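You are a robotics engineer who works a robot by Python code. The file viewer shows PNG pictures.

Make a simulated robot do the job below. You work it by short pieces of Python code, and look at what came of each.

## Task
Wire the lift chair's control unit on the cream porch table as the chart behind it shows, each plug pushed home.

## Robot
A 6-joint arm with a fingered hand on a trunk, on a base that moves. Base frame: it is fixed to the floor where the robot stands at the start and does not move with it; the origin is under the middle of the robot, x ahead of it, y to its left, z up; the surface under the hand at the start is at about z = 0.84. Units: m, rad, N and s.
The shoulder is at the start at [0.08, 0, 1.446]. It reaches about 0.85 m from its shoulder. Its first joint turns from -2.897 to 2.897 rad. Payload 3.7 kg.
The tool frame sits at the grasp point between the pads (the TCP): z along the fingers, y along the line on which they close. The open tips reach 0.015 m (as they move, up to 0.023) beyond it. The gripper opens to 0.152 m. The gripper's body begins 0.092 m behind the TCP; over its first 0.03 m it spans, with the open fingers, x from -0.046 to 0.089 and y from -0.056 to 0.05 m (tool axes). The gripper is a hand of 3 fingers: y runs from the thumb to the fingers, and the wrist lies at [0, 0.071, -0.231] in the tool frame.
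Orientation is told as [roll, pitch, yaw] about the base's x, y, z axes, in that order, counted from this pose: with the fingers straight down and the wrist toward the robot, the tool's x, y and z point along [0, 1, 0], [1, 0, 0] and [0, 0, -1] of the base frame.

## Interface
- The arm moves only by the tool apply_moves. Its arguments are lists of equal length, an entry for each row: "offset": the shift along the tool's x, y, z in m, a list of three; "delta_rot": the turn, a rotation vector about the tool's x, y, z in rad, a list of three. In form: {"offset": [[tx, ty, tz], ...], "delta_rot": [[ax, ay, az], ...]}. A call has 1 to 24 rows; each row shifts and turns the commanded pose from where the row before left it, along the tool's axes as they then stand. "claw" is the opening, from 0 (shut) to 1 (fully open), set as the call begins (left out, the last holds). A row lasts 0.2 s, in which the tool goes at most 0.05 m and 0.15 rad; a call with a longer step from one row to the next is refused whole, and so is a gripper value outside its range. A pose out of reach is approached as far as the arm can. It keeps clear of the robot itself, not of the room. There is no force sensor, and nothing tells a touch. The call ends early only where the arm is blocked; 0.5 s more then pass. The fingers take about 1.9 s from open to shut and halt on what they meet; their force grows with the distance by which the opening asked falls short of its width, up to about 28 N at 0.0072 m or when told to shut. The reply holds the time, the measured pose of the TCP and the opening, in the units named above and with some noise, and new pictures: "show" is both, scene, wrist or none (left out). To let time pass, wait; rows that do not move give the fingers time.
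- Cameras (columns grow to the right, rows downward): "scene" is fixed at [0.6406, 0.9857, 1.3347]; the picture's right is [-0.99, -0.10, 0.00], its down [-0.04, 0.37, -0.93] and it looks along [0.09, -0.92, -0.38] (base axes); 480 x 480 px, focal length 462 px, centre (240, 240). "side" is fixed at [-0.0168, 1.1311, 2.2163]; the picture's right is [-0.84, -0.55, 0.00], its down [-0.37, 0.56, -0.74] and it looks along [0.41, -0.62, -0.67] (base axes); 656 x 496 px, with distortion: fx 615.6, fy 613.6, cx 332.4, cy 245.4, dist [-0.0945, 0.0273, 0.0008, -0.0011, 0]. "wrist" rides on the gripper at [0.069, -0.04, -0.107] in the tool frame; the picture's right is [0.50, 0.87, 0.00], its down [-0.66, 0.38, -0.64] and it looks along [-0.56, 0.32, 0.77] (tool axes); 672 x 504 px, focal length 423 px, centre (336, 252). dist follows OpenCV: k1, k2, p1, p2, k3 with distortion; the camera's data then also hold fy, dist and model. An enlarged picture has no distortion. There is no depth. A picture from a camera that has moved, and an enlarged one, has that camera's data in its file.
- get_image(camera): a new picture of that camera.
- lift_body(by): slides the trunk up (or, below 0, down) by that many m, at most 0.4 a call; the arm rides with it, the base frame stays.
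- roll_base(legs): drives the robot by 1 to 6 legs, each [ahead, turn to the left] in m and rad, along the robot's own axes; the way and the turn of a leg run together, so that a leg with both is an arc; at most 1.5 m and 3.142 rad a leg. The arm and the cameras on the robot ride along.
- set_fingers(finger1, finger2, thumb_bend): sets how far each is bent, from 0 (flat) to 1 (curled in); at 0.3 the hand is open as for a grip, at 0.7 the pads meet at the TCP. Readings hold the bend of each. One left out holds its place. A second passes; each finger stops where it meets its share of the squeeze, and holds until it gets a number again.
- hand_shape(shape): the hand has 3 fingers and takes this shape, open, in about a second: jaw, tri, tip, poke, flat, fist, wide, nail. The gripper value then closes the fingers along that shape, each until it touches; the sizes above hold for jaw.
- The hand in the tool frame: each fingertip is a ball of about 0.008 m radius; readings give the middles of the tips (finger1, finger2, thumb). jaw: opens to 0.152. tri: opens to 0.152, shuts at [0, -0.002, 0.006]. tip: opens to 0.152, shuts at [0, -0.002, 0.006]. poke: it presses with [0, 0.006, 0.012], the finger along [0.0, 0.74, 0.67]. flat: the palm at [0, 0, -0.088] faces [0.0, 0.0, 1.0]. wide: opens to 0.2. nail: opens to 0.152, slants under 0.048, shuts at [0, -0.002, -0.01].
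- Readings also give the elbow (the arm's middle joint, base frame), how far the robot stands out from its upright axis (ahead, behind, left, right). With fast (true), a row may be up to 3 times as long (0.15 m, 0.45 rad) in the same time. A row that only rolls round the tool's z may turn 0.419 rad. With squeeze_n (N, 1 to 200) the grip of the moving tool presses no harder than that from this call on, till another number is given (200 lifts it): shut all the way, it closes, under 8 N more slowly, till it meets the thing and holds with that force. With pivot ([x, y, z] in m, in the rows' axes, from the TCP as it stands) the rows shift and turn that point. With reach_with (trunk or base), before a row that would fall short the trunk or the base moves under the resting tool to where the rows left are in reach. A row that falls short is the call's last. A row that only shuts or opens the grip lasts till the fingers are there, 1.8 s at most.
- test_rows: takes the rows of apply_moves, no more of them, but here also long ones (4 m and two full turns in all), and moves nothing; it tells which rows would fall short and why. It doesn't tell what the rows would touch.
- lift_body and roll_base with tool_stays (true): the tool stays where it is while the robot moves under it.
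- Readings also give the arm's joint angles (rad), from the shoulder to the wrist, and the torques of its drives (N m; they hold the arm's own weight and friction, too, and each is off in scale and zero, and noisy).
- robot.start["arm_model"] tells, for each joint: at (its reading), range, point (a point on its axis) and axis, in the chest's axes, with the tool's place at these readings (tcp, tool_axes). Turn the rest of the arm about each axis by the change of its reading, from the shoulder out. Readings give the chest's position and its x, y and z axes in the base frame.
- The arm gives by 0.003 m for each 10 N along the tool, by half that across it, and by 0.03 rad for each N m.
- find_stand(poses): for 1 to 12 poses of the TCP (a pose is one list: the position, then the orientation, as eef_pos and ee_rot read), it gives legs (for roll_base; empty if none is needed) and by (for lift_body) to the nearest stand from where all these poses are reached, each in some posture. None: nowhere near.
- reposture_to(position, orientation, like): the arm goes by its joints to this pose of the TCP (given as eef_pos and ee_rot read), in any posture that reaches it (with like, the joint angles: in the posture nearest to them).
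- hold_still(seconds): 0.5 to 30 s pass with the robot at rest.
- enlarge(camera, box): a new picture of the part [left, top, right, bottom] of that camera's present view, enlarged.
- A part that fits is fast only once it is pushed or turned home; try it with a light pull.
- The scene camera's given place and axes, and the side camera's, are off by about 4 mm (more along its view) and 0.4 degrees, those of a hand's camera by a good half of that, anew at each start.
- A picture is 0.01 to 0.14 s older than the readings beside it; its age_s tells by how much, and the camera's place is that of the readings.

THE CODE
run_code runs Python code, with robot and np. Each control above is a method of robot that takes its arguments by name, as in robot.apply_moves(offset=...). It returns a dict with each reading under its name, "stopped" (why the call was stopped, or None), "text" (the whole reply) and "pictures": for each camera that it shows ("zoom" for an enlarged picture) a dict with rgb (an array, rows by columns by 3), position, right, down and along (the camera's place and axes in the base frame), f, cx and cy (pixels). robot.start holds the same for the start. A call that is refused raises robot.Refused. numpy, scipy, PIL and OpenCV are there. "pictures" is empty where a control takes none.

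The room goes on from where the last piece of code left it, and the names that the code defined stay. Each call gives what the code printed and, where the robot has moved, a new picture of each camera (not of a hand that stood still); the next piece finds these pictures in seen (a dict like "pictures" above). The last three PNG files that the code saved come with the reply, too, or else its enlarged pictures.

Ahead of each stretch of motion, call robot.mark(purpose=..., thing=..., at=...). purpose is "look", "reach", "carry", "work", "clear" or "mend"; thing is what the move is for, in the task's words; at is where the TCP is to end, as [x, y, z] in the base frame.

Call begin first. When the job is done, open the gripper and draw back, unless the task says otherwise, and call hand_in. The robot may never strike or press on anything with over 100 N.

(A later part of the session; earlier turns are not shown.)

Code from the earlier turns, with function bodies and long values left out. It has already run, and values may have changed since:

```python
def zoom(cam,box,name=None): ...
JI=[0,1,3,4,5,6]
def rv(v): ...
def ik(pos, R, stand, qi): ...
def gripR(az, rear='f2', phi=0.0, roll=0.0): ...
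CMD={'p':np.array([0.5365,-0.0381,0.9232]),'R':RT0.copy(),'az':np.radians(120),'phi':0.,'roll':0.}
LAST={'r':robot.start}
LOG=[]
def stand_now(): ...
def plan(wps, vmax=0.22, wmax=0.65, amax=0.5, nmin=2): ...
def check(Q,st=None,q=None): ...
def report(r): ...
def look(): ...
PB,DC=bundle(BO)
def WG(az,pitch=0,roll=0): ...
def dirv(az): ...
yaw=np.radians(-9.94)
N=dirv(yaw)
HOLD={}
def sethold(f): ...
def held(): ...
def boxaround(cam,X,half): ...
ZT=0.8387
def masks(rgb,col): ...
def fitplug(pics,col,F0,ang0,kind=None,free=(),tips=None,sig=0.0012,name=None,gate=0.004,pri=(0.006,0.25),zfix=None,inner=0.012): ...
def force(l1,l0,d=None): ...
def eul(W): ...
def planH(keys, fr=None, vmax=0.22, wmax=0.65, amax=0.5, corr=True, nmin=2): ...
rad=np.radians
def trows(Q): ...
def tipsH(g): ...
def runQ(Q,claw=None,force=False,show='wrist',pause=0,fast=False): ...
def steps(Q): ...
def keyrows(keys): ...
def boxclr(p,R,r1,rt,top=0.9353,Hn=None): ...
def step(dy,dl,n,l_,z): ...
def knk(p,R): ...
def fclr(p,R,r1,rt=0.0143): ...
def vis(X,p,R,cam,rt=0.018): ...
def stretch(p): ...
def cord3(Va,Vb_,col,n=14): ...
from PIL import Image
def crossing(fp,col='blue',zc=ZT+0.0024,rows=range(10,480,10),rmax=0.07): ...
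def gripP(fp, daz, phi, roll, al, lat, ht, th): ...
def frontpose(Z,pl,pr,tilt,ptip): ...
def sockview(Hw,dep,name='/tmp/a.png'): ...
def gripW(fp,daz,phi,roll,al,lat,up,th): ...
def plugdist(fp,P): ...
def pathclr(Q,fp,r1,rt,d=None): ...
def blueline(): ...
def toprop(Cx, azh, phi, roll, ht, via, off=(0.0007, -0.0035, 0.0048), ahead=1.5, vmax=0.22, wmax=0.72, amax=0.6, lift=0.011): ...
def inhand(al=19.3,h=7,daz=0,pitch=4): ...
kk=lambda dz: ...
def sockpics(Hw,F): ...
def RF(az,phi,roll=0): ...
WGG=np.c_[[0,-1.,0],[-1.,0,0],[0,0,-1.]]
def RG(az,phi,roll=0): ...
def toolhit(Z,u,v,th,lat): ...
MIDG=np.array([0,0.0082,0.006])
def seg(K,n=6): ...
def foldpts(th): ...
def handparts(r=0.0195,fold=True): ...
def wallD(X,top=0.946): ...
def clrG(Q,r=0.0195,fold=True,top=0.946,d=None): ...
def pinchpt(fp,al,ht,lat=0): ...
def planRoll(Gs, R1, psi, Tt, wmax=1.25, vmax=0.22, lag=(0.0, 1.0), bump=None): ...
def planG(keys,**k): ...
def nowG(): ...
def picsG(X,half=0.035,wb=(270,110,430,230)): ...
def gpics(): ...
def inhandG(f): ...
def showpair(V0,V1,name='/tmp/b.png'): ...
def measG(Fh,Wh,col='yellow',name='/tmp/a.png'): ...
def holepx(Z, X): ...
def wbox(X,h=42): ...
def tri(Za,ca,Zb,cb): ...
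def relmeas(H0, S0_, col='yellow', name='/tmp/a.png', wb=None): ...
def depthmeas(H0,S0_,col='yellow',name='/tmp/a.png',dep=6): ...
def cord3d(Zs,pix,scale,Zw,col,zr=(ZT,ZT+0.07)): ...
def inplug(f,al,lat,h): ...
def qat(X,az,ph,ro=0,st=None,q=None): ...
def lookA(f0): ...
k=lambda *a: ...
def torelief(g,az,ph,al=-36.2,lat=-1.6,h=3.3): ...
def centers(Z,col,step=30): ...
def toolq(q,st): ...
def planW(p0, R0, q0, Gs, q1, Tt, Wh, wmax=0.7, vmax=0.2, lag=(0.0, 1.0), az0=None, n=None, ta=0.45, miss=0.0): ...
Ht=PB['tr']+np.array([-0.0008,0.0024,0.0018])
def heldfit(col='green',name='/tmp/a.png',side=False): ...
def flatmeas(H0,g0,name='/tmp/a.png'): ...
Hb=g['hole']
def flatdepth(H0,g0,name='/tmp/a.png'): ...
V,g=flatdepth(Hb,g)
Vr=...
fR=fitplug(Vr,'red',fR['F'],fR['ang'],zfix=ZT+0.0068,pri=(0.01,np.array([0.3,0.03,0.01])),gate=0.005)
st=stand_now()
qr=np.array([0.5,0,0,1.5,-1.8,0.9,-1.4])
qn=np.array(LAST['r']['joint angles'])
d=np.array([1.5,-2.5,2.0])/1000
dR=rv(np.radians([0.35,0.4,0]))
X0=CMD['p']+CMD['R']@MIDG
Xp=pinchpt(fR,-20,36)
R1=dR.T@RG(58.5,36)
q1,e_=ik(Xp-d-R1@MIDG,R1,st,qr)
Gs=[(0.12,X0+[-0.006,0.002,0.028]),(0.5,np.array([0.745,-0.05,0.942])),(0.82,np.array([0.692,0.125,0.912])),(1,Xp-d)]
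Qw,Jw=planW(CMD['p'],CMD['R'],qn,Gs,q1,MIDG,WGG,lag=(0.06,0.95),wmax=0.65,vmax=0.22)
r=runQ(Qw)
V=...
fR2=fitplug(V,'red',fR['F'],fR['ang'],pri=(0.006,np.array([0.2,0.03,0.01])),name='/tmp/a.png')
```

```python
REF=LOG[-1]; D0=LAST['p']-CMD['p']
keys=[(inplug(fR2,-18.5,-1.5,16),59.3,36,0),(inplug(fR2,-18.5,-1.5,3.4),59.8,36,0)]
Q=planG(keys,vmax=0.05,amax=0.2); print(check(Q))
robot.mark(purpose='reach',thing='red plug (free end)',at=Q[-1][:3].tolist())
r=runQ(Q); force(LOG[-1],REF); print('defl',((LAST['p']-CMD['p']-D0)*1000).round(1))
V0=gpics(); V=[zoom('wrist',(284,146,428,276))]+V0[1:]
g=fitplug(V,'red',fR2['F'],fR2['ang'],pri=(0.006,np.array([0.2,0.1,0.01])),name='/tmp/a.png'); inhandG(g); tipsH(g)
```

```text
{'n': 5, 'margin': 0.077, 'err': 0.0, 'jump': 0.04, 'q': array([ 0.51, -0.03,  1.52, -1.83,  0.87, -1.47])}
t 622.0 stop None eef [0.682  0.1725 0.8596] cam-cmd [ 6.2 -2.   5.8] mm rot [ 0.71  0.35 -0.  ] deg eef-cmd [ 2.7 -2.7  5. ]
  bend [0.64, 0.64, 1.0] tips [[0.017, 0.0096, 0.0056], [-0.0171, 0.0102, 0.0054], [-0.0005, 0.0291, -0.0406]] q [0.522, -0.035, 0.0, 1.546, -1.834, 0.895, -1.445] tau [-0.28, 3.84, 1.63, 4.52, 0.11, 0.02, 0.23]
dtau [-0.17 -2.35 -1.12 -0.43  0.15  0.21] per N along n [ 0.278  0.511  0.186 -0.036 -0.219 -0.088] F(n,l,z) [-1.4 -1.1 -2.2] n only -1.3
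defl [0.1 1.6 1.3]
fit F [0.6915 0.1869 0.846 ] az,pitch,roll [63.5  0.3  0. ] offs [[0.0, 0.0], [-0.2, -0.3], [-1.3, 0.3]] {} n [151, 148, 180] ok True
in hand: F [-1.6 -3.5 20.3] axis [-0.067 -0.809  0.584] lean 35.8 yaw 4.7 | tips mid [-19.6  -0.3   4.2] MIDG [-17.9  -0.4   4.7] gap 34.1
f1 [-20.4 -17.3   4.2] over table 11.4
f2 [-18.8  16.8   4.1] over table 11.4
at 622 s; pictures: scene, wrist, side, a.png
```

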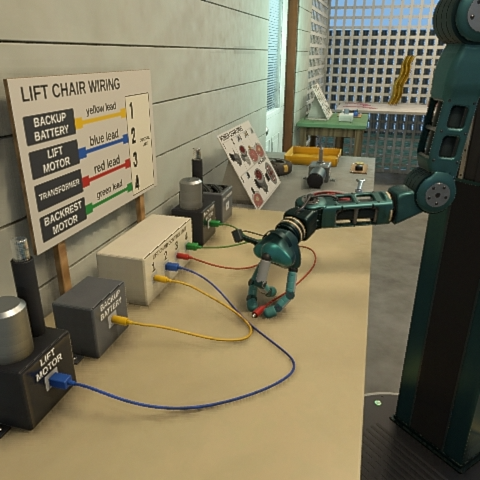

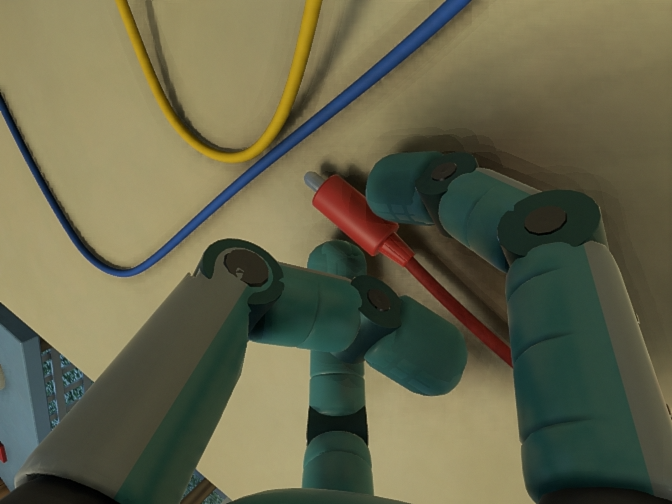

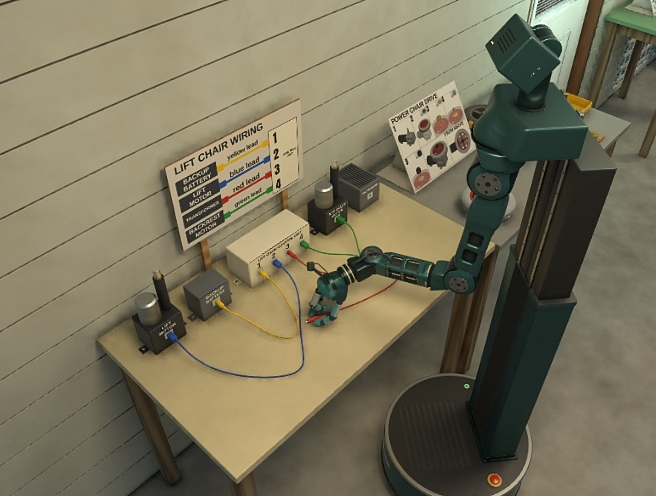

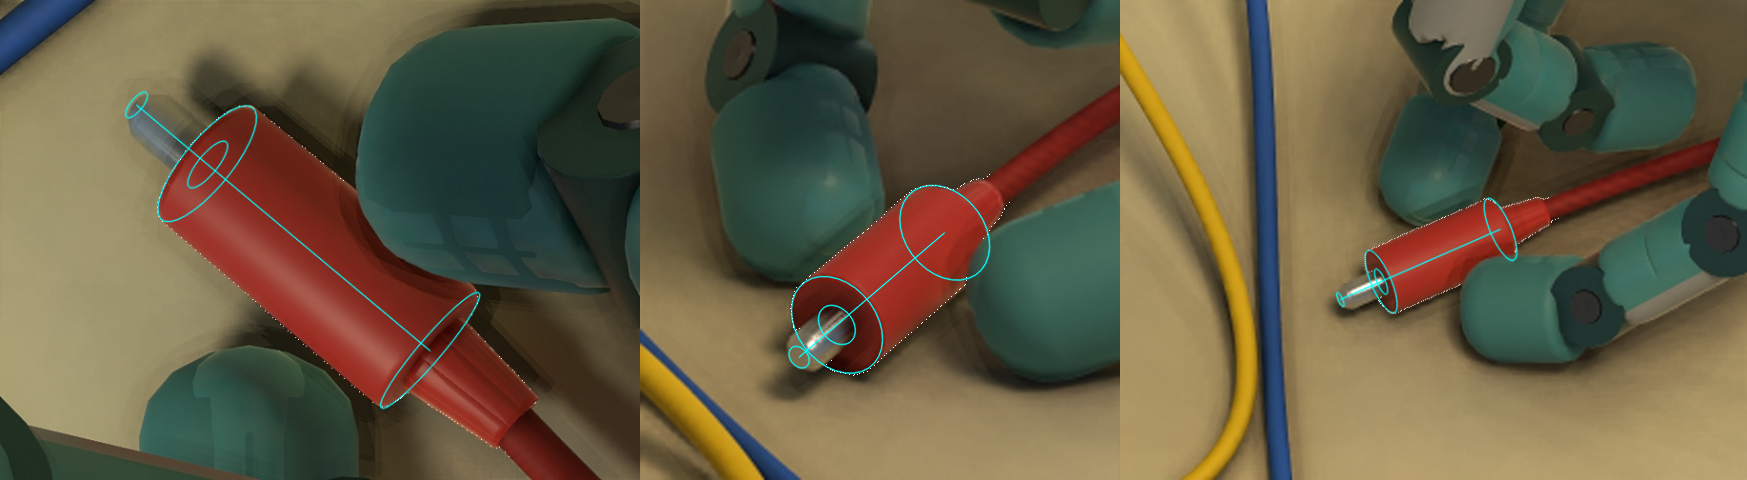

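```python
dv=g['W']@np.array([-0.0012,-0.0008,0])+[0,0,-0.0016]
Q=plan([(CMD['p']+dv,CMD['az'],CMD['phi'],CMD['roll'])],vmax=0.02,amax=0.2)
robot.mark(purpose='work',thing='red plug (grip it)',at=Q[-1][:3].tolist())
r=runQ(Q); force(LOG[-1],REF); tipsH(g)
r=robot.set_fingers(finger1=0.755,finger2=0.755); report(r); look(); force(LOG[-1],REF)
V1=gpics(); V=[zoom('wrist',(284,146,428,276))]+V1[1:]
g=fitplug(V,'red',g['F'],g['ang'],pri=(0.006,np.array([0.2,0.1,0.01])),name='/tmp/a.png'); inhandG(g); tipsH(g)
```

```text
t 622.9 stop None eef [0.6815 0.1719 0.86  ] cam-cmd [ 5.1 -1.7  6.8] mm rot [0.68 0.44 0.1 ] deg eef-cmd [ 2.  -1.9  7. ]
  bend [0.64, 0.65, 1.0] tips [[0.0181, 0.0093, 0.0044], [-0.0161, 0.0099, 0.0052], [-0.0005, 0.0291, -0.0406]] q [0.525, -0.035, 0.0, 1.541, -1.831, 0.897, -1.45] tau [0.43, 4.78, 1.38, 3.64, -0.04, -0.25, 0.02]
dtau [ 0.54 -1.41 -2.   -0.58 -0.12  0.  ] per N along n [ 0.277  0.513  0.188 -0.035 -0.219 -0.088] F(n,l,z) [ 1.   0.5 -4.5] n only 0.2
f1 [-22.4 -18.1   4.8] over table 12.0
f2 [-20.2  16.1   3.9] over table 11.1
t 624.0 stop None eef [0.6821 0.1719 0.8595] eef-cmd [ 2.6 -1.9  6.5]
  bend [0.66, 0.68, 1.0] tips [[0.0128, 0.0068, 0.0075], [-0.0112, 0.007, 0.0056], [0.0001, 0.0289, -0.0419]] q [0.529, -0.037, 0.0, 1.545, -1.833, 0.899, -1.449] tau [-1.4, 3.54, 0.63, 3.04, 0.2, 0.12, 0.13]
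cam-cmd [ 5.2 -2.7  7.3] rot [ 0.56  0.4  -0.11]
dtau [-1.29 -2.65 -2.6  -0.34  0.25  0.11] per N along n [ 0.276  0.513  0.188 -0.035 -0.219 -0.088] F(n,l,z) [ 0.9  5.1 -7.1] n only -1.8
fit F [0.6905 0.1885 0.8466] az,pitch,roll [66.8  0.5  0. ] offs [[0.0, -0.0], [1.0, -0.8], [-0.3, 0.4]] {} n [141, 150, 243] ok True
in hand: F [-3.8 -6.6 21.6] axis [-0.126 -0.807  0.577] lean 35.2 yaw 8.9 | tips mid [-20.1  -2.1   4.4] MIDG [-21.4  -1.1   4.1] gap 24.1
f1 [-21.  -14.    3.7] over table 11.4
f2 [-19.2   9.9   5.1] over table 12.9
at 624 s; pictures: scene, wrist, side, a.png
```

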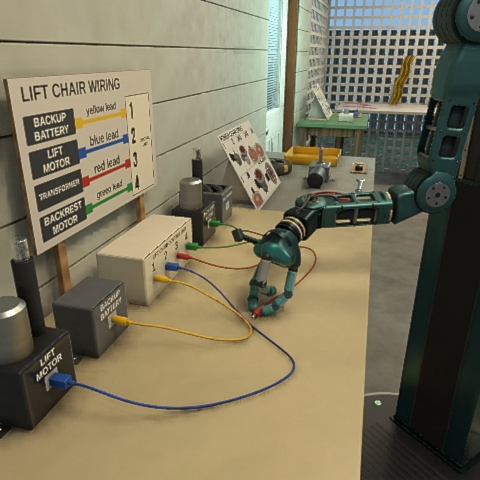

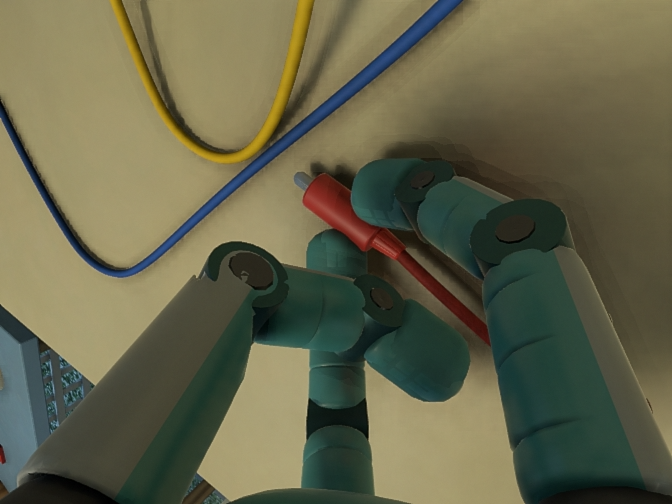

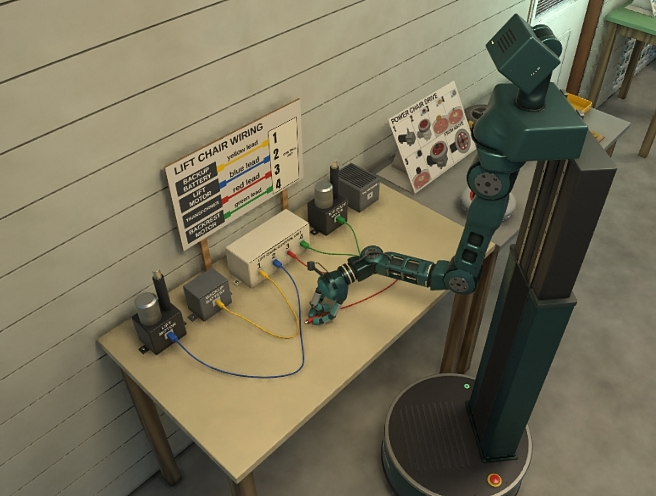

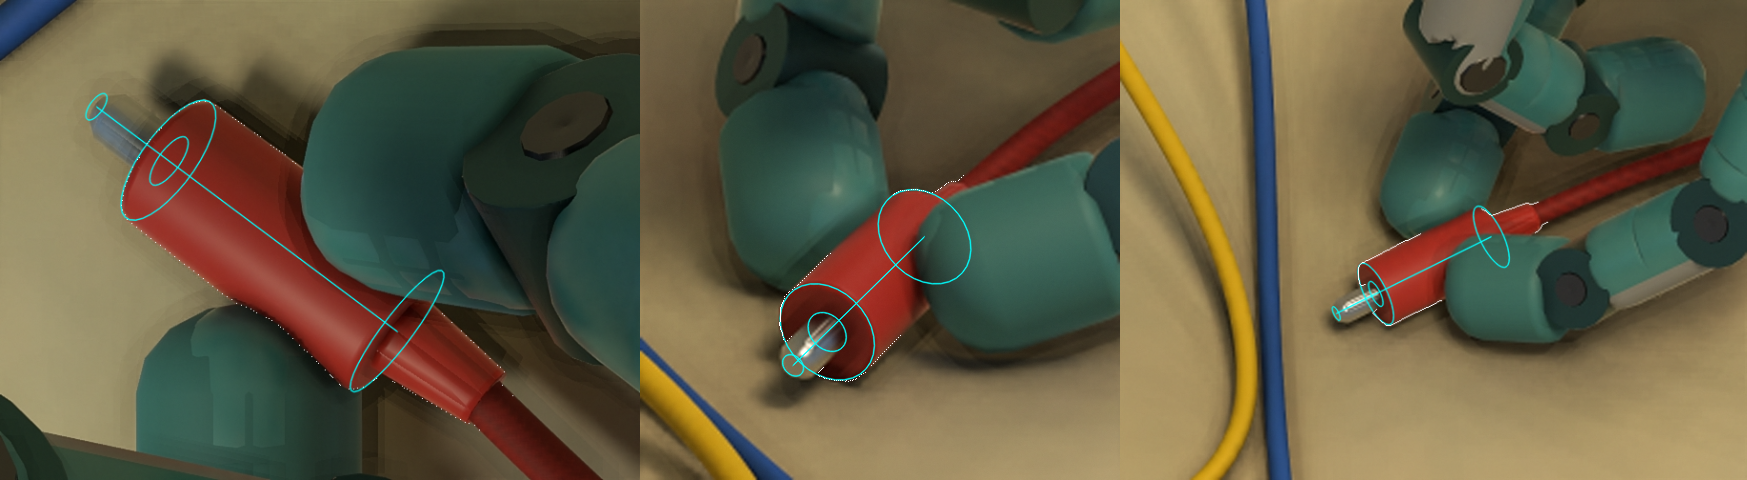

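```python
sethold(g); g_t=g
Xg,e0=nowG(); Q=planG([(Xg+[0.001,-0.006,0.024],55,37,0)],vmax=0.06,amax=0.25); print(check(Q))
robot.mark(purpose='carry',thing='red plug to the transformer',at=(Ht-0.045*N+[0,0,0.012]).tolist())
r=runQ(Q); V,g=heldfit('red',side=True); tipsH(g)
```

```text
{'n': 4, 'margin': 0.091, 'err': 0.0, 'jump': 0.05, 'q': array([ 0.51, -0.08,  1.65, -1.89,  0.81, -1.36])}
t 625.1 stop None eef [0.6842 0.1663 0.8827] cam-cmd [ 5.  -2.3  5.4] mm rot [0.25 0.46 0.04] deg eef-cmd [ 3.6 -1.2  5.7]
  bend [0.65, 0.68, 1.0] tips [[0.0131, 0.007, 0.0094], [-0.0113, 0.0066, 0.0045], [0.0001, 0.0289, -0.0419]] q [0.513, -0.086, 0.0, 1.674, -1.902, 0.829, -1.328] tau [-0.72, 5.41, 0.93, 5.9, 0.55, -0.35, 0.15]
fit F [0.6917 0.184  0.8669] az,pitch,roll [65.9  0.7 -0.4] offs [[0.0, -0.0], [0.5, -0.7], [-0.3, 0.1]] {} n [135, 135, 238] ok True
in hand: F [-5.8 -5.9 23.7] axis [-0.187 -0.795  0.577] lean 35.2 yaw 13.2 | tips mid [-21.   -2.8   6.1] MIDG [-22.5  -1.6   6.1] gap 24.9
f1 [-22.1 -15.    4. ] over table 32.0
f2 [-20.    9.4   8.2] over table 36.1
at 625 s; pictures: scene, wrist, side, 2372_zoom.png, 2373_zoom.png, 2374_zoom.png
```

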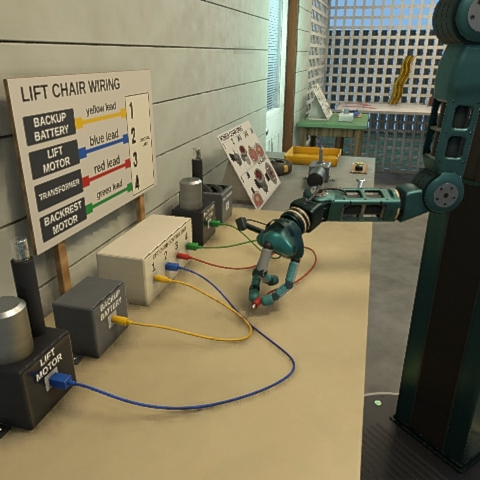

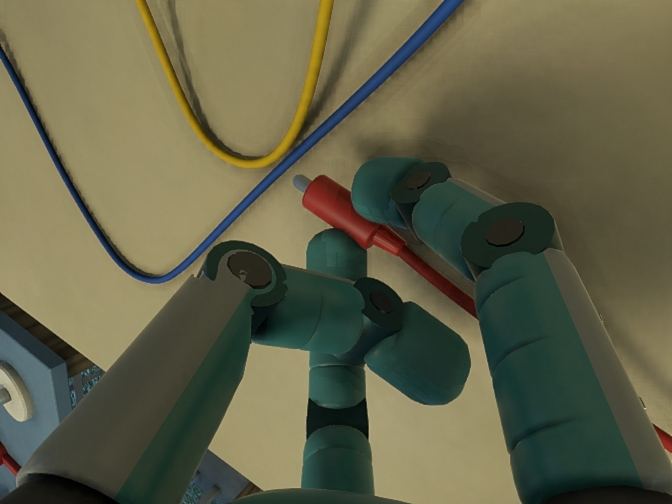

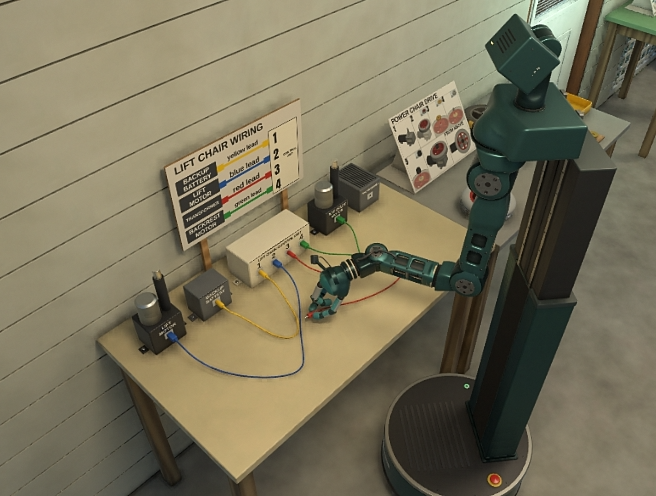

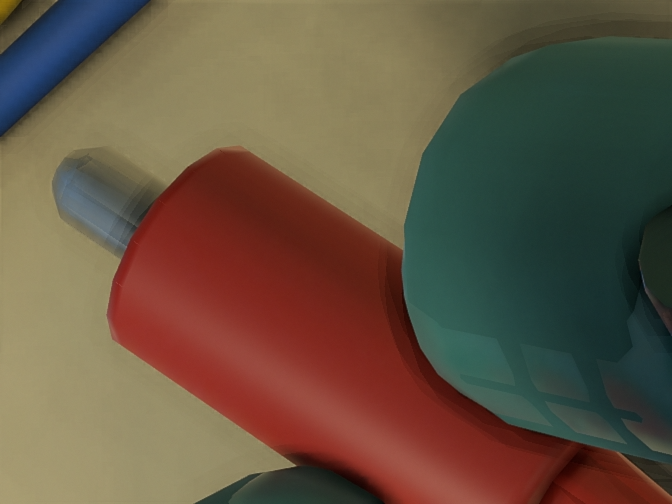

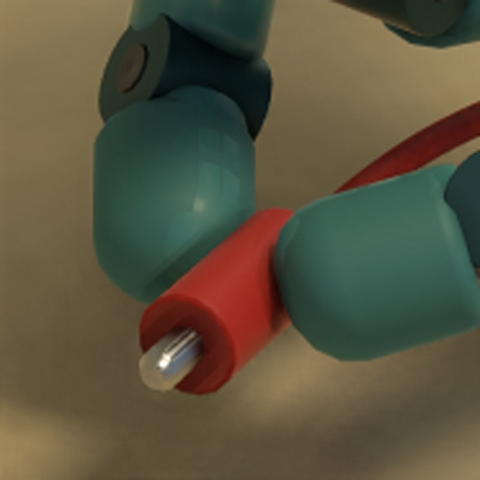

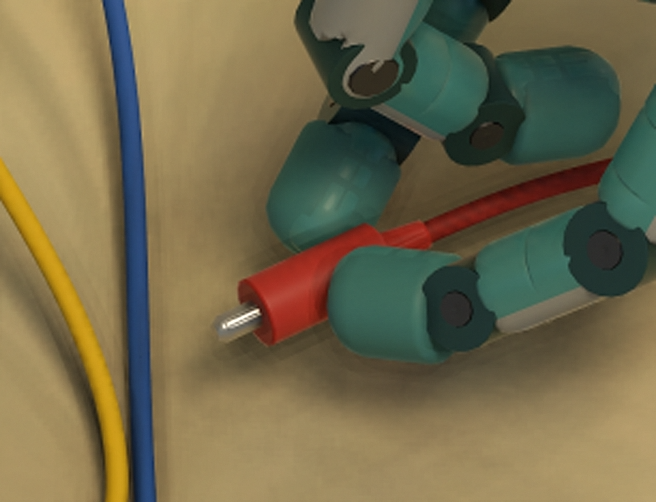

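```python
Z0=zoom('wrist',(284,146,428,276)); gA=g
r=robot.hold_still(seconds=0.8); report(r); look()
Z1=zoom('wrist',(284,146,428,276)); sethold(g); V,g=heldfit('red',side=True); tipsH(g)
m0=masks(Z0['rgb'],'red')[0]; m1=masks(Z1['rgb'],'red')[0]
im=np.dstack([m0,m1,m1]).astype('u1')*255; Image.fromarray(np.hstack([im,Z1['rgb']])).save('/tmp/a.png')
```

```text
t 625.9 stop None eef [0.6841 0.1662 0.8827] eef-cmd [ 3.5 -1.3  5.7]
  bend [0.65, 0.68, 1.0] tips [[0.0131, 0.007, 0.0094], [-0.0113, 0.0066, 0.0045], [0.0001, 0.0289, -0.0419]] q [0.513, -0.086, 0.0, 1.674, -1.902, 0.829, -1.33] tau [-0.56, 5.39, 1.11, 5.78, 0.56, -0.36, 0.06]
cam-cmd [ 4.9 -2.4  5.4] rot [0.28 0.44 0.04]
fit F [0.6915 0.1842 0.8664] az,pitch,roll [65.9  0.8 -0.4] offs [[0.0, -0.0], [0.6, -0.2], [-0.3, 0.5]] {} n [134, 136, 240] ok True
in hand: F [-6.  -5.8 24.2] axis [-0.187 -0.795  0.576] lean 35.2 yaw 13.2 | tips mid [-21.3  -3.    6.6] MIDG [-22.8  -1.8   6.5] gap 24.9
f1 [-22.3 -15.2   4.5] over table 32.0
f2 [-20.3   9.2   8.7] over table 36.1
at 626 s; pictures: scene, wrist, side, a.png
```

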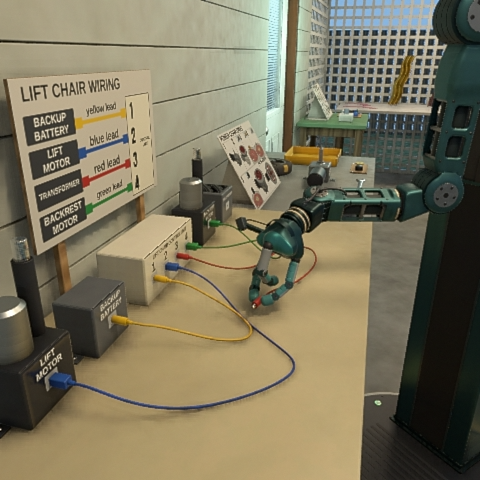

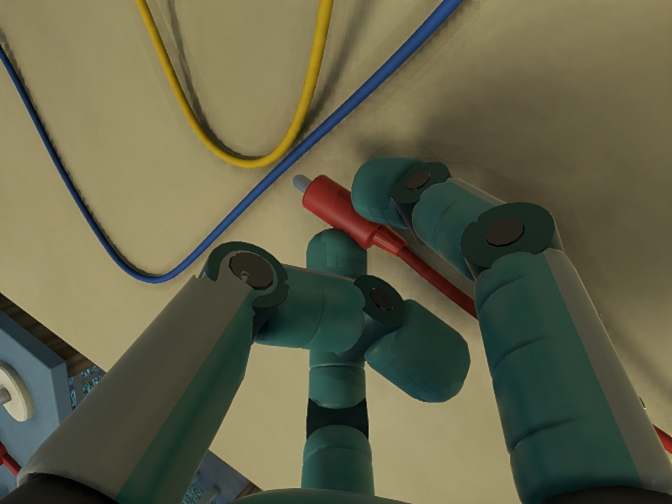

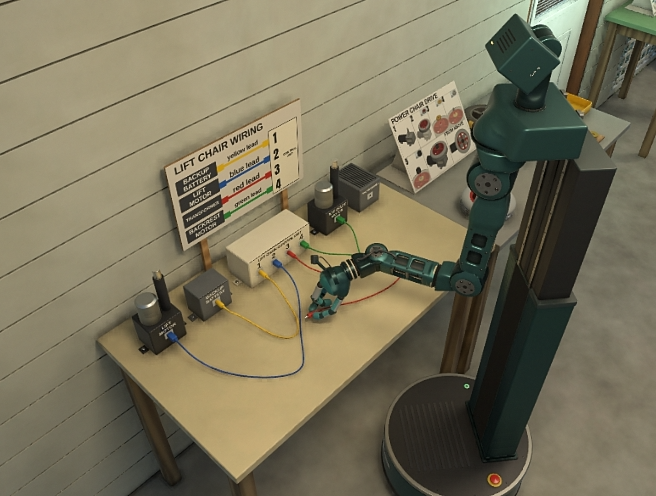

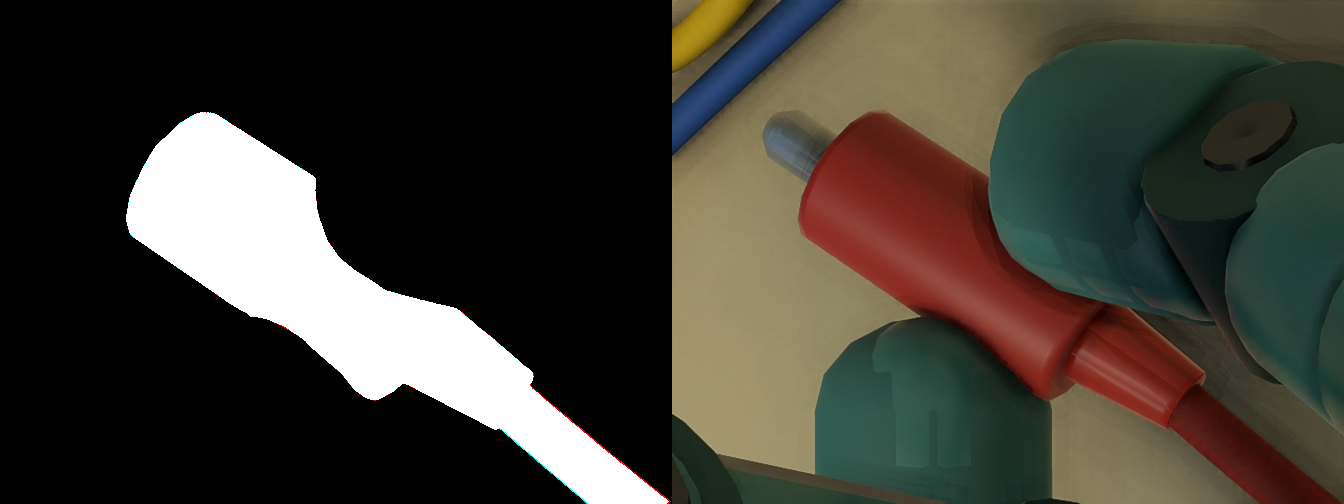

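```python
sethold(gA); qn=np.array(LAST['r']['joint angles']); d=np.array([4.0,-2.0,3.0])/1000; dR=rv(np.radians([0.3,0.4,0]))
Tt=HOLD['F']+HOLD['W'][:,0]*HOLD['pin']; Wh=HOLD['W']; Ht=PB['tr']+(Hb-PB['bm']); print(Ht)
R2=dR.T@WG(yaw,rad(-1),0)@Wh.T; q2,e_=ik(Ht-0.012*N-d-R2@Tt,R2,st,np.array([1.4,.5,0,1,-2,.4,-1.2])); print(q2.round(2),e_,np.degrees(eul(R2@WGG)))
T0=CMD['p']+CMD['R']@Tt; print(T0)
Gs=[(0.16,np.array([0.708,0.135,0.925])),(0.45,np.array([0.742,-0.06,0.975])),(0.72,np.array([0.768,-0.26,0.955])),(0.9,Ht-d-0.03*N+[0,0.008,0.016]),(1,Ht-d-0.012*N)]
Qw,Jw=planW(CMD['p'],CMD['R'],qn,Gs,q2,Tt,Wh,lag=(0.0,0.95),wmax=0.6,vmax=0.2)
for k_,j_ in zip(Qw,Jw): R=gripR(k_[3],'f2',k_[4],k_[5]); print((k_[:3]+R@Tt+d).round(3),np.degrees(eul(R@Wh)).round(0),j_[JI].round(2))
clrG(Qw); print(steps(Qw),check(Qw)); print(trows(Qw)['text'])
```

```text
[ 0.8171 -0.3797  0.8884]
[ 1.42  0.3   0.    1.28 -2.19  0.46 -1.01] 7.629599065972694e-07 [-20.5623  35.4472  -0.2602]
[0.6907 0.195  0.8616]
[0.696 0.189 0.872] [65.  1. -1.] [ 0.52 -0.09  1.68 -1.89  0.81 -1.35]
[0.701 0.174 0.893] [61.  3. -1.] [ 0.56 -0.12  1.76 -1.9   0.8  -1.29]
[0.709 0.145 0.92 ] [56.  6. -1.] [ 0.63 -0.17  1.87 -1.92  0.78 -1.23]
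[0.717 0.11  0.939] [49.  7. -1.] [ 0.71 -0.21  1.95 -1.94  0.75 -1.17]
[0.724 0.072 0.954] [43.  9. -1.] [ 0.79 -0.23  2.01 -1.96  0.73 -1.13]
[0.731 0.033 0.965] [36. 10. -1.] [ 0.87 -0.25  2.05 -1.98  0.71 -1.09]
[ 0.738 -0.008  0.973] [30. 10. -1.] [ 0.96 -0.26  2.07 -2.    0.68 -1.06]
[ 0.744 -0.049  0.978] [23. 11. -1.] [ 1.04 -0.25  2.07 -2.02  0.65 -1.03]
[ 0.75  -0.091  0.977] [17. 11. -1.] [ 1.11 -0.23  2.05 -2.04  0.63 -1.01]
[ 0.755 -0.132  0.975] [12. 11. -1.] [ 1.17 -0.2   2.02 -2.06  0.6  -1.  ]
[ 0.761 -0.173  0.971] [ 7. 11. -0.] [ 1.24 -0.16  1.97 -2.08  0.58 -0.98]
[ 0.766 -0.214  0.966] [ 2. 10. -0.] [ 1.29 -0.11  1.91 -2.1   0.55 -0.97]
[ 0.771 -0.254  0.96 ] [-2. 10. -0.] [ 1.34 -0.05  1.83 -2.12  0.53 -0.96]
[ 0.776 -0.293  0.948] [-5.  9. -0.] [ 1.38  0.02  1.74 -2.14  0.51 -0.96]
[ 0.78  -0.329  0.931] [-8.  6. -0.] [ 1.41  0.1   1.61 -2.16  0.49 -0.97]
[ 0.785 -0.362  0.909] [-10.   3.  -0.] [ 1.44  0.18  1.46 -2.17  0.47 -0.98]
[ 0.798 -0.376  0.893] [-11.   0.  -0.] [ 1.43  0.27  1.33 -2.19  0.46 -1.  ]
[ 0.805 -0.378  0.888] [-10.  -1.  -0.] [ 1.42  0.3   1.28 -2.19  0.46 -1.01]
f wall min 31 (row 17) end 31 | table min 30 end 48
th wall min 30 (row 17) end 30 | table min 64 end 83
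body wall min 76 (row 17) end 76 | table min 89 end 110
cam wall min 96 (row 17) end 96 | table min 149 end 167
wr wall min 77 (row 17) end 77 | table min 99 end 119
(np.float64(0.0389), np.float64(0.117)) {'n': 18, 'margin': 0.15, 'err': 0.0, 'jump': 0.15, 'q': array([ 1.42,  0.3 ,  1.28, -2.19,  0.46, -1.01])}
every row is in reach
fingertips at the last pose, as now bent (base frame): [[0.77, -0.386, 0.89], [0.777, -0.363, 0.894], [0.731, -0.357, 0.919]]
at 626 s; pictures: scene, wrist, side
```

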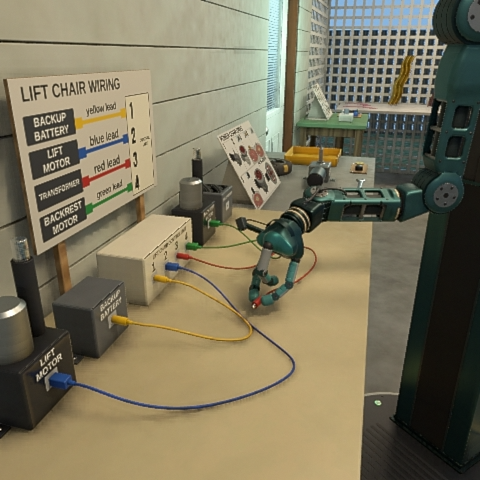

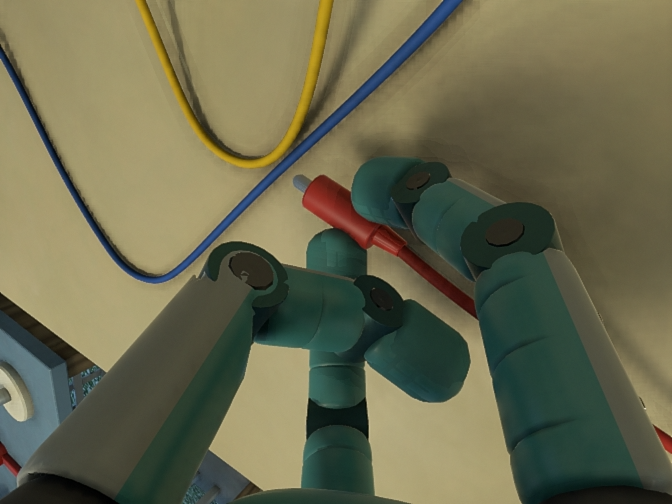

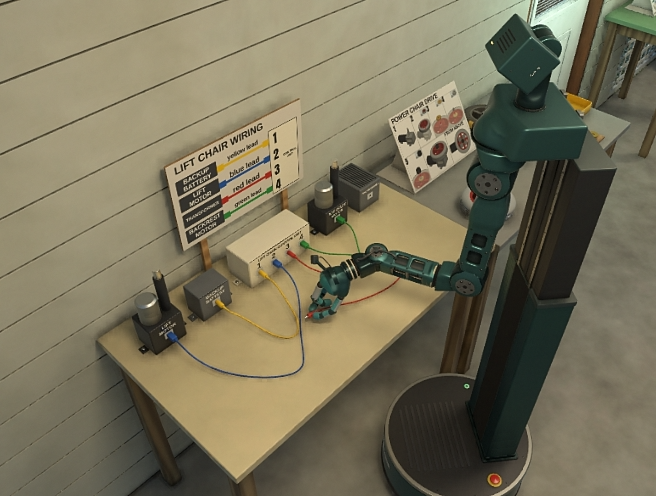

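```python
qm=Jw[11]; pm,Rm=toolq(qm,st); Tm=pm+Rm@Tt
Gs=[(0.24,np.array([0.708,0.135,0.925])),(0.68,np.array([0.740,-0.06,0.975])),(1,Tm)]
Q1,J1=planW(CMD['p'],CMD['R'],qn,Gs,qm,Tt,Wh,wmax=0.6,vmax=0.19); print(check(Q1),steps(Q1),J1[:,1].min())
robot.mark(purpose='carry',thing='red plug to the transformer',at=Qw[-1][:3].tolist())
r=runQ(Q1); V,g=heldfit('red',side=True)
Zs=zoom('scene',(180,160,350,330),'/tmp/b.png'); Zb=zoom('side',(280,170,470,314),'/tmp/c.png')
```

```text
{'n': 14, 'margin': 0.15, 'err': 0.0, 'jump': 0.1, 'q': array([ 1.29, -0.11,  1.91, -2.1 ,  0.55, -0.97])} (np.float64(0.0362), np.float64(0.112)) -0.26478439185472535
t 629.2 stop None eef [ 0.7343 -0.2197  0.974 ] cam-cmd [ 5.1 -6.1  0.9] mm rot [0.68 0.55 0.27] deg eef-cmd [ 4.1 -4.6  0.7]
  bend [0.65, 0.68, 1.0] tips [[0.0131, 0.007, 0.0094], [-0.0113, 0.0066, 0.0045], [0.0001, 0.0289, -0.0419]] q [1.311, -0.093, 0.0, 1.908, -2.11, 0.588, -0.949] tau [-0.98, 4.78, 1.14, 6.29, 0.29, -0.65, 0.11]
fit F [ 0.7556 -0.2187  0.9651] az,pitch,roll [ 8.  17.1  0.3] offs [[0.0, 0.0], [-6.7, -4.6], [0.9, -0.4]] {} n [178, 69, 183] ok False
in hand: F [-5.  -7.1 20.5] axis [-0.274 -0.845  0.459] lean 27.3 yaw 18.0 | tips mid [-19.6  -0.3   5.3] MIDG [-21.    1.1   5.4] gap 24.9
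at 629 s; pictures: scene, wrist, side, b.png, c.png
```

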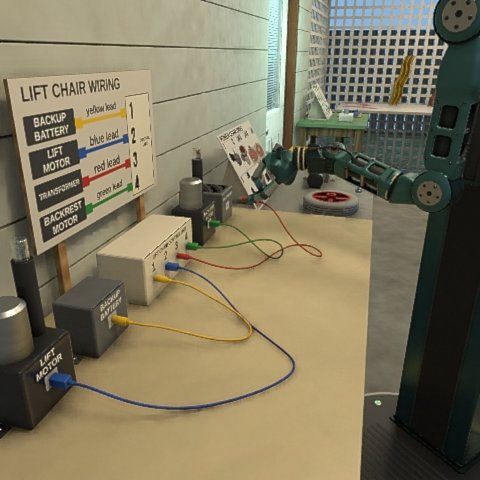

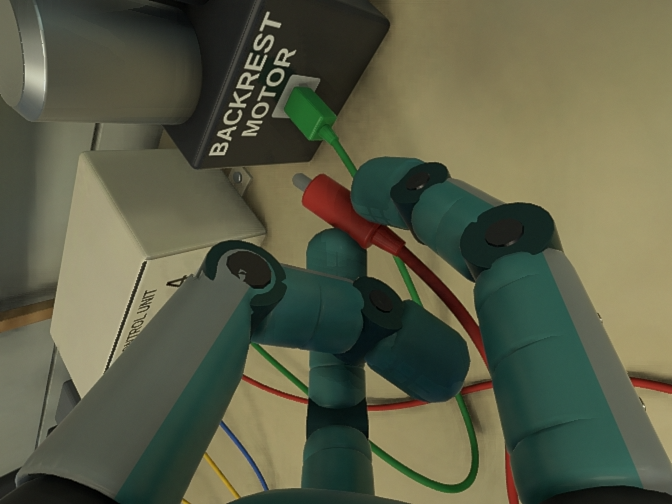

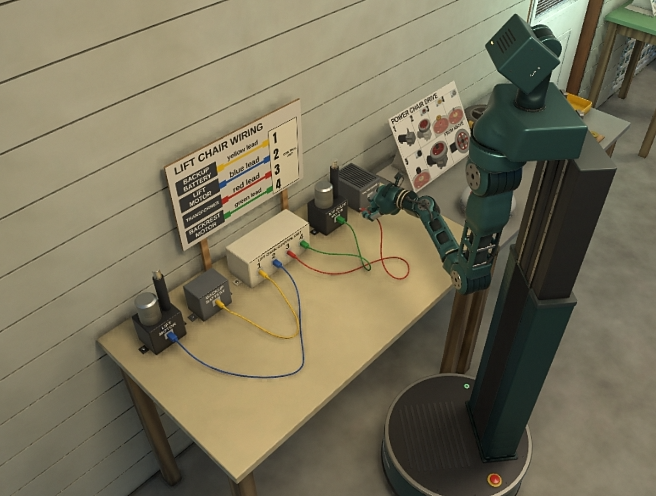

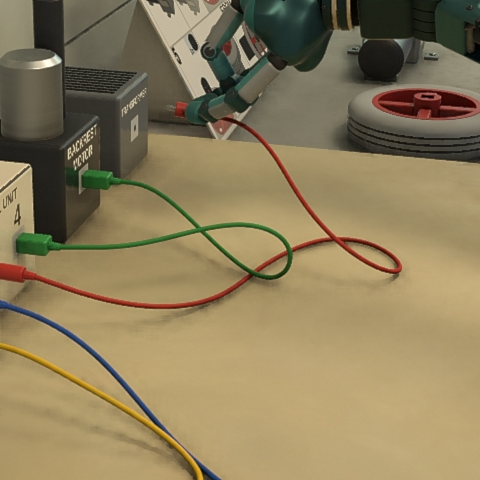

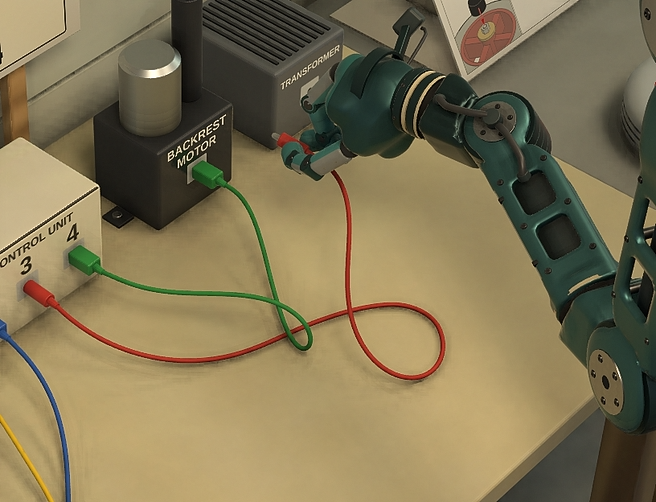

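```python
Z2=zoom('wrist',(284,146,428,276)); m2=masks(Z2['rgb'],'red')[0]; Image.fromarray(np.hstack([np.dstack([m1,m2,m2]).astype('u1')*255,Z2['rgb']])).save('/tmp/a.png')
F0,an=held(); gw=fitplug([Z2,gpics()[2]],'red',F0,an,pri=(0.003,np.array([0.1,0.1,0.02]))); inhandG(gw)
e_=np.degrees(an)
Q=planH([(np.array([0.779,-0.325,0.932]),rad(-7),rad(5),0),(Ht-0.028*N+[0,0.006,0.010],yaw,rad(0.5),0),(Ht-0.013*N,yaw,rad(-1),0)],vmax=0.13,amax=0.3); print(check(Q),steps(Q)); clrG(Q)
```

```text
fit F [ 0.7566 -0.2191  0.9635] az,pitch,roll [ 1.4 10.7  0.3] offs [[0.0, 0.0], [-0.6, -0.1]] {} n [154, 181] ok True
in hand: F [-4.7 -6.7 22.4] axis [-0.167 -0.806  0.568] lean 34.6 yaw 11.7 | tips mid [-20.6  -2.2   4.8] MIDG [-22.2  -1.    4.8] gap 24.9
{'n': 10, 'margin': 0.406, 'err': 0.0, 'jump': 0.11, 'q': array([ 1.41,  0.28,  1.31, -2.22,  0.45, -0.98])} (np.float64(0.0238), np.float64(0.043))
f wall min 33 (row 9) end 33 | table min 45 end 45
th wall min 31 (row 9) end 31 | table min 81 end 81
body wall min 76 (row 9) end 76 | table min 107 end 107
cam wall min 97 (row 9) end 97 | table min 165 end 165
wr wall min 77 (row 9) end 77 | table min 116 end 116
at 629 s; pictures: a.png
```

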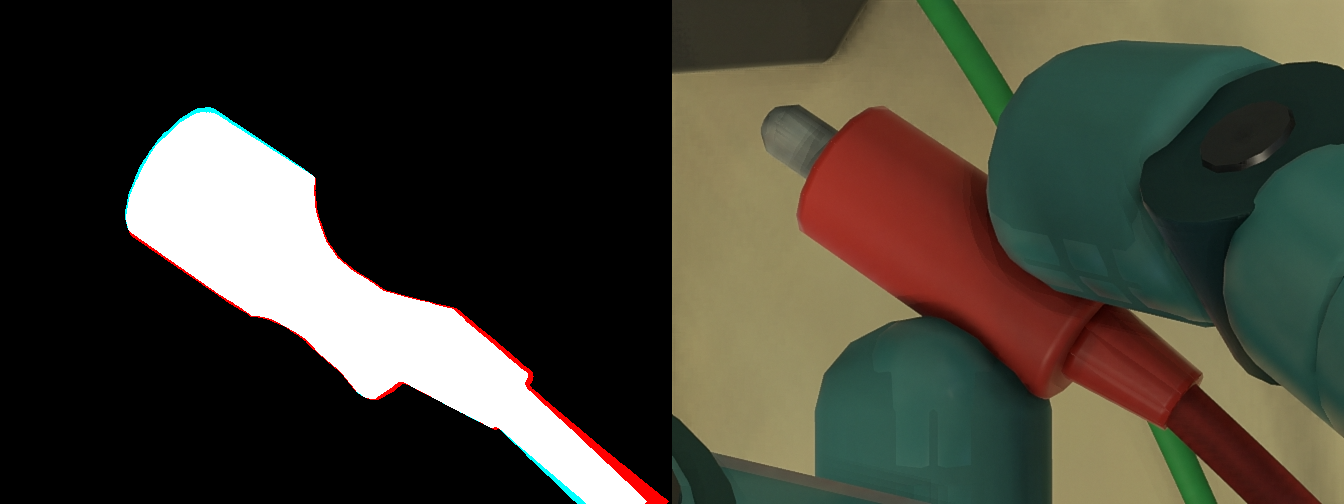

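```python
sethold(gw)
Q=planH([(np.array([0.779,-0.325,0.932]),rad(-7),rad(5),0),(Ht-0.028*N+[0,0.006,0.010],yaw,rad(0.5),0),(Ht-0.012*N,yaw,rad(-1),0)],vmax=0.13,amax=0.3)
robot.mark(purpose='carry',thing='red plug to the transformer',at=Q[-1][:3].tolist())
r=runQ(Q); V,g=relmeas(Ht,PB['tr'],'red',wb=wbox(Ht-0.016*N,66))
Zb=zoom('side',(280,170,470,314),'/tmp/c.png')
```

```text
t 631.6 stop None eef [ 0.7754 -0.3696  0.9012] cam-cmd [ 3.8 -3.6 -0.5] mm rot [0.37 0.5  0.19] deg eef-cmd [ 3.2 -1.5 -1.3]
  bend [0.65, 0.68, 1.0] tips [[0.0131, 0.007, 0.0094], [-0.0113, 0.0066, 0.0045], [0.0001, 0.0289, -0.0419]] q [1.424, 0.302, 0.0, 1.288, -2.218, 0.496, -0.979] tau [-0.41, 11.14, 1.21, 5.19, 0.32, -0.65, 0.01]
fit F [ 0.795  -0.3733  0.8862] az,pitch,roll [-10.7  -1.7  -0. ] offs [[0.0, -0.0], [0.3, -0.6], [-1.0, 0.6]] {} n [182, 181, 135] ok True
in hand: F [-5.  -6.4 23.4] axis [-0.155 -0.799  0.581] lean 35.5 yaw 11.0 | tips mid [-21.   -2.7   5.5] MIDG [-22.5  -1.5   5.5] gap 24.9
hole [ 0.8174 -0.3802  0.8889] px [203.8 163.9] [124.6 221.9] tip-hole (n,l,z) [-13.5   3.1  -3.5] yaw off -0.8 pitch -1.7
at 632 s; pictures: scene, wrist, side, a.png, c.png
```

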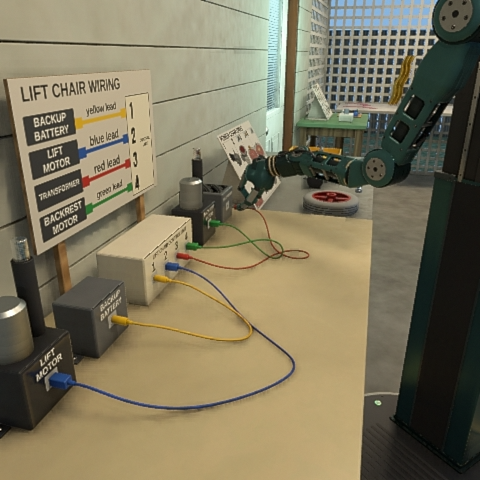

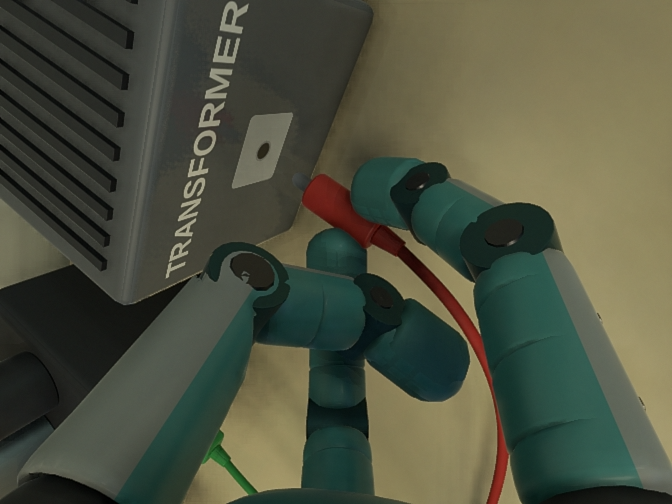

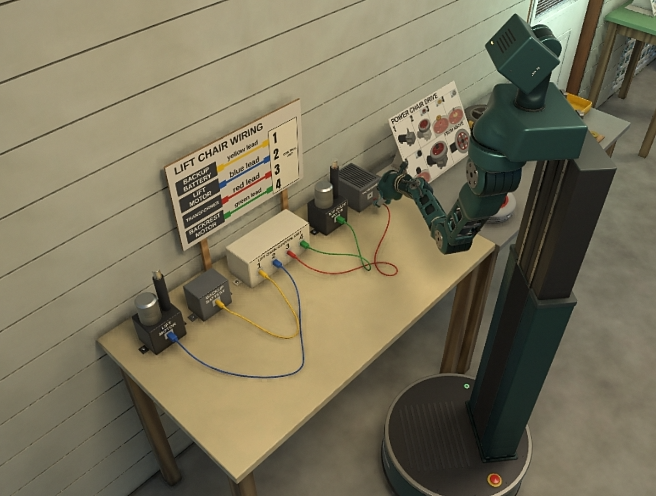

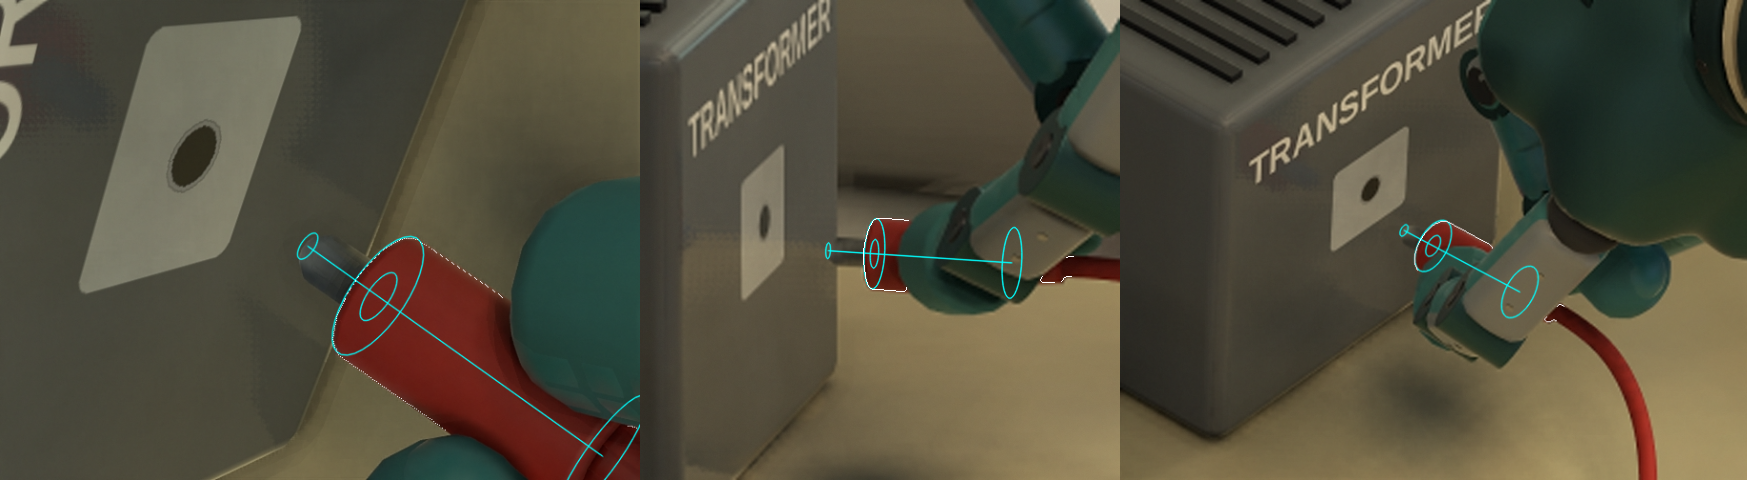

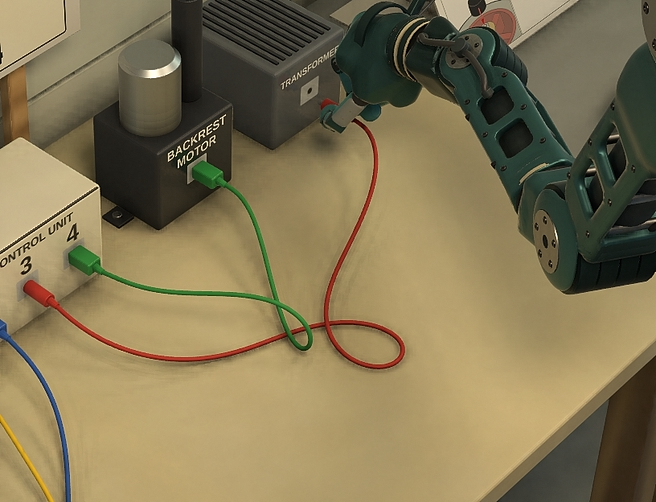

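```python
sethold(g); Ht=g['hole']
Q=planH([(Ht-0.0028*N,yaw,rad(-1),0)],vmax=0.04,amax=0.2); print(check(Q))
robot.mark(purpose='work',thing='red plug into the transformer',at=(Q[-1][:3]+0.012*N).tolist())
r=runQ(Q); REF=LOG[-1]; V,g=relmeas(Ht,PB['tr'],'red',wb=wbox(Ht-0.012*N,60))
```

```text
{'n': 3, 'margin': 0.484, 'err': 0.0, 'jump': 0.04, 'q': array([ 1.42,  0.33,  1.25, -2.15,  0.48, -1.05])}
t 632.7 stop None eef [ 0.7841 -0.3748  0.9052] cam-cmd [ 4.5 -2.4  0.1] mm rot [ 0.53  0.71 -0.04] deg eef-cmd [ 2.1 -1.4 -0.4]
  bend [0.65, 0.68, 1.0] tips [[0.0131, 0.007, 0.0094], [-0.0113, 0.0066, 0.0045], [0.0001, 0.0289, -0.0419]] q [1.422, 0.333, 0.0, 1.244, -2.173, 0.49, -1.023] tau [0.07, 10.61, 0.85, 6.58, 0.14, -0.48, 0.16]
fit F [ 0.8056 -0.3771  0.8903] az,pitch,roll [-9.7 -0.8 -0. ] offs [[0.0, 0.0], [-0.6, -1.7], [-2.1, 0.2]] {} n [154, 186, 137] ok True
in hand: F [-5.  -6.4 23.3] axis [-0.162 -0.802  0.574] lean 35.1 yaw 11.4 | tips mid [-20.9  -2.5   5.6] MIDG [-22.4  -1.4   5.6] gap 24.9
hole [ 0.8183 -0.3792  0.8898] px [212.5 189.6] [148.6 238.3] tip-hole (n,l,z) [-3.1  0.4 -0.6] yaw off 0.2 pitch -0.8
at 633 s; pictures: scene, wrist, side, a.png
```

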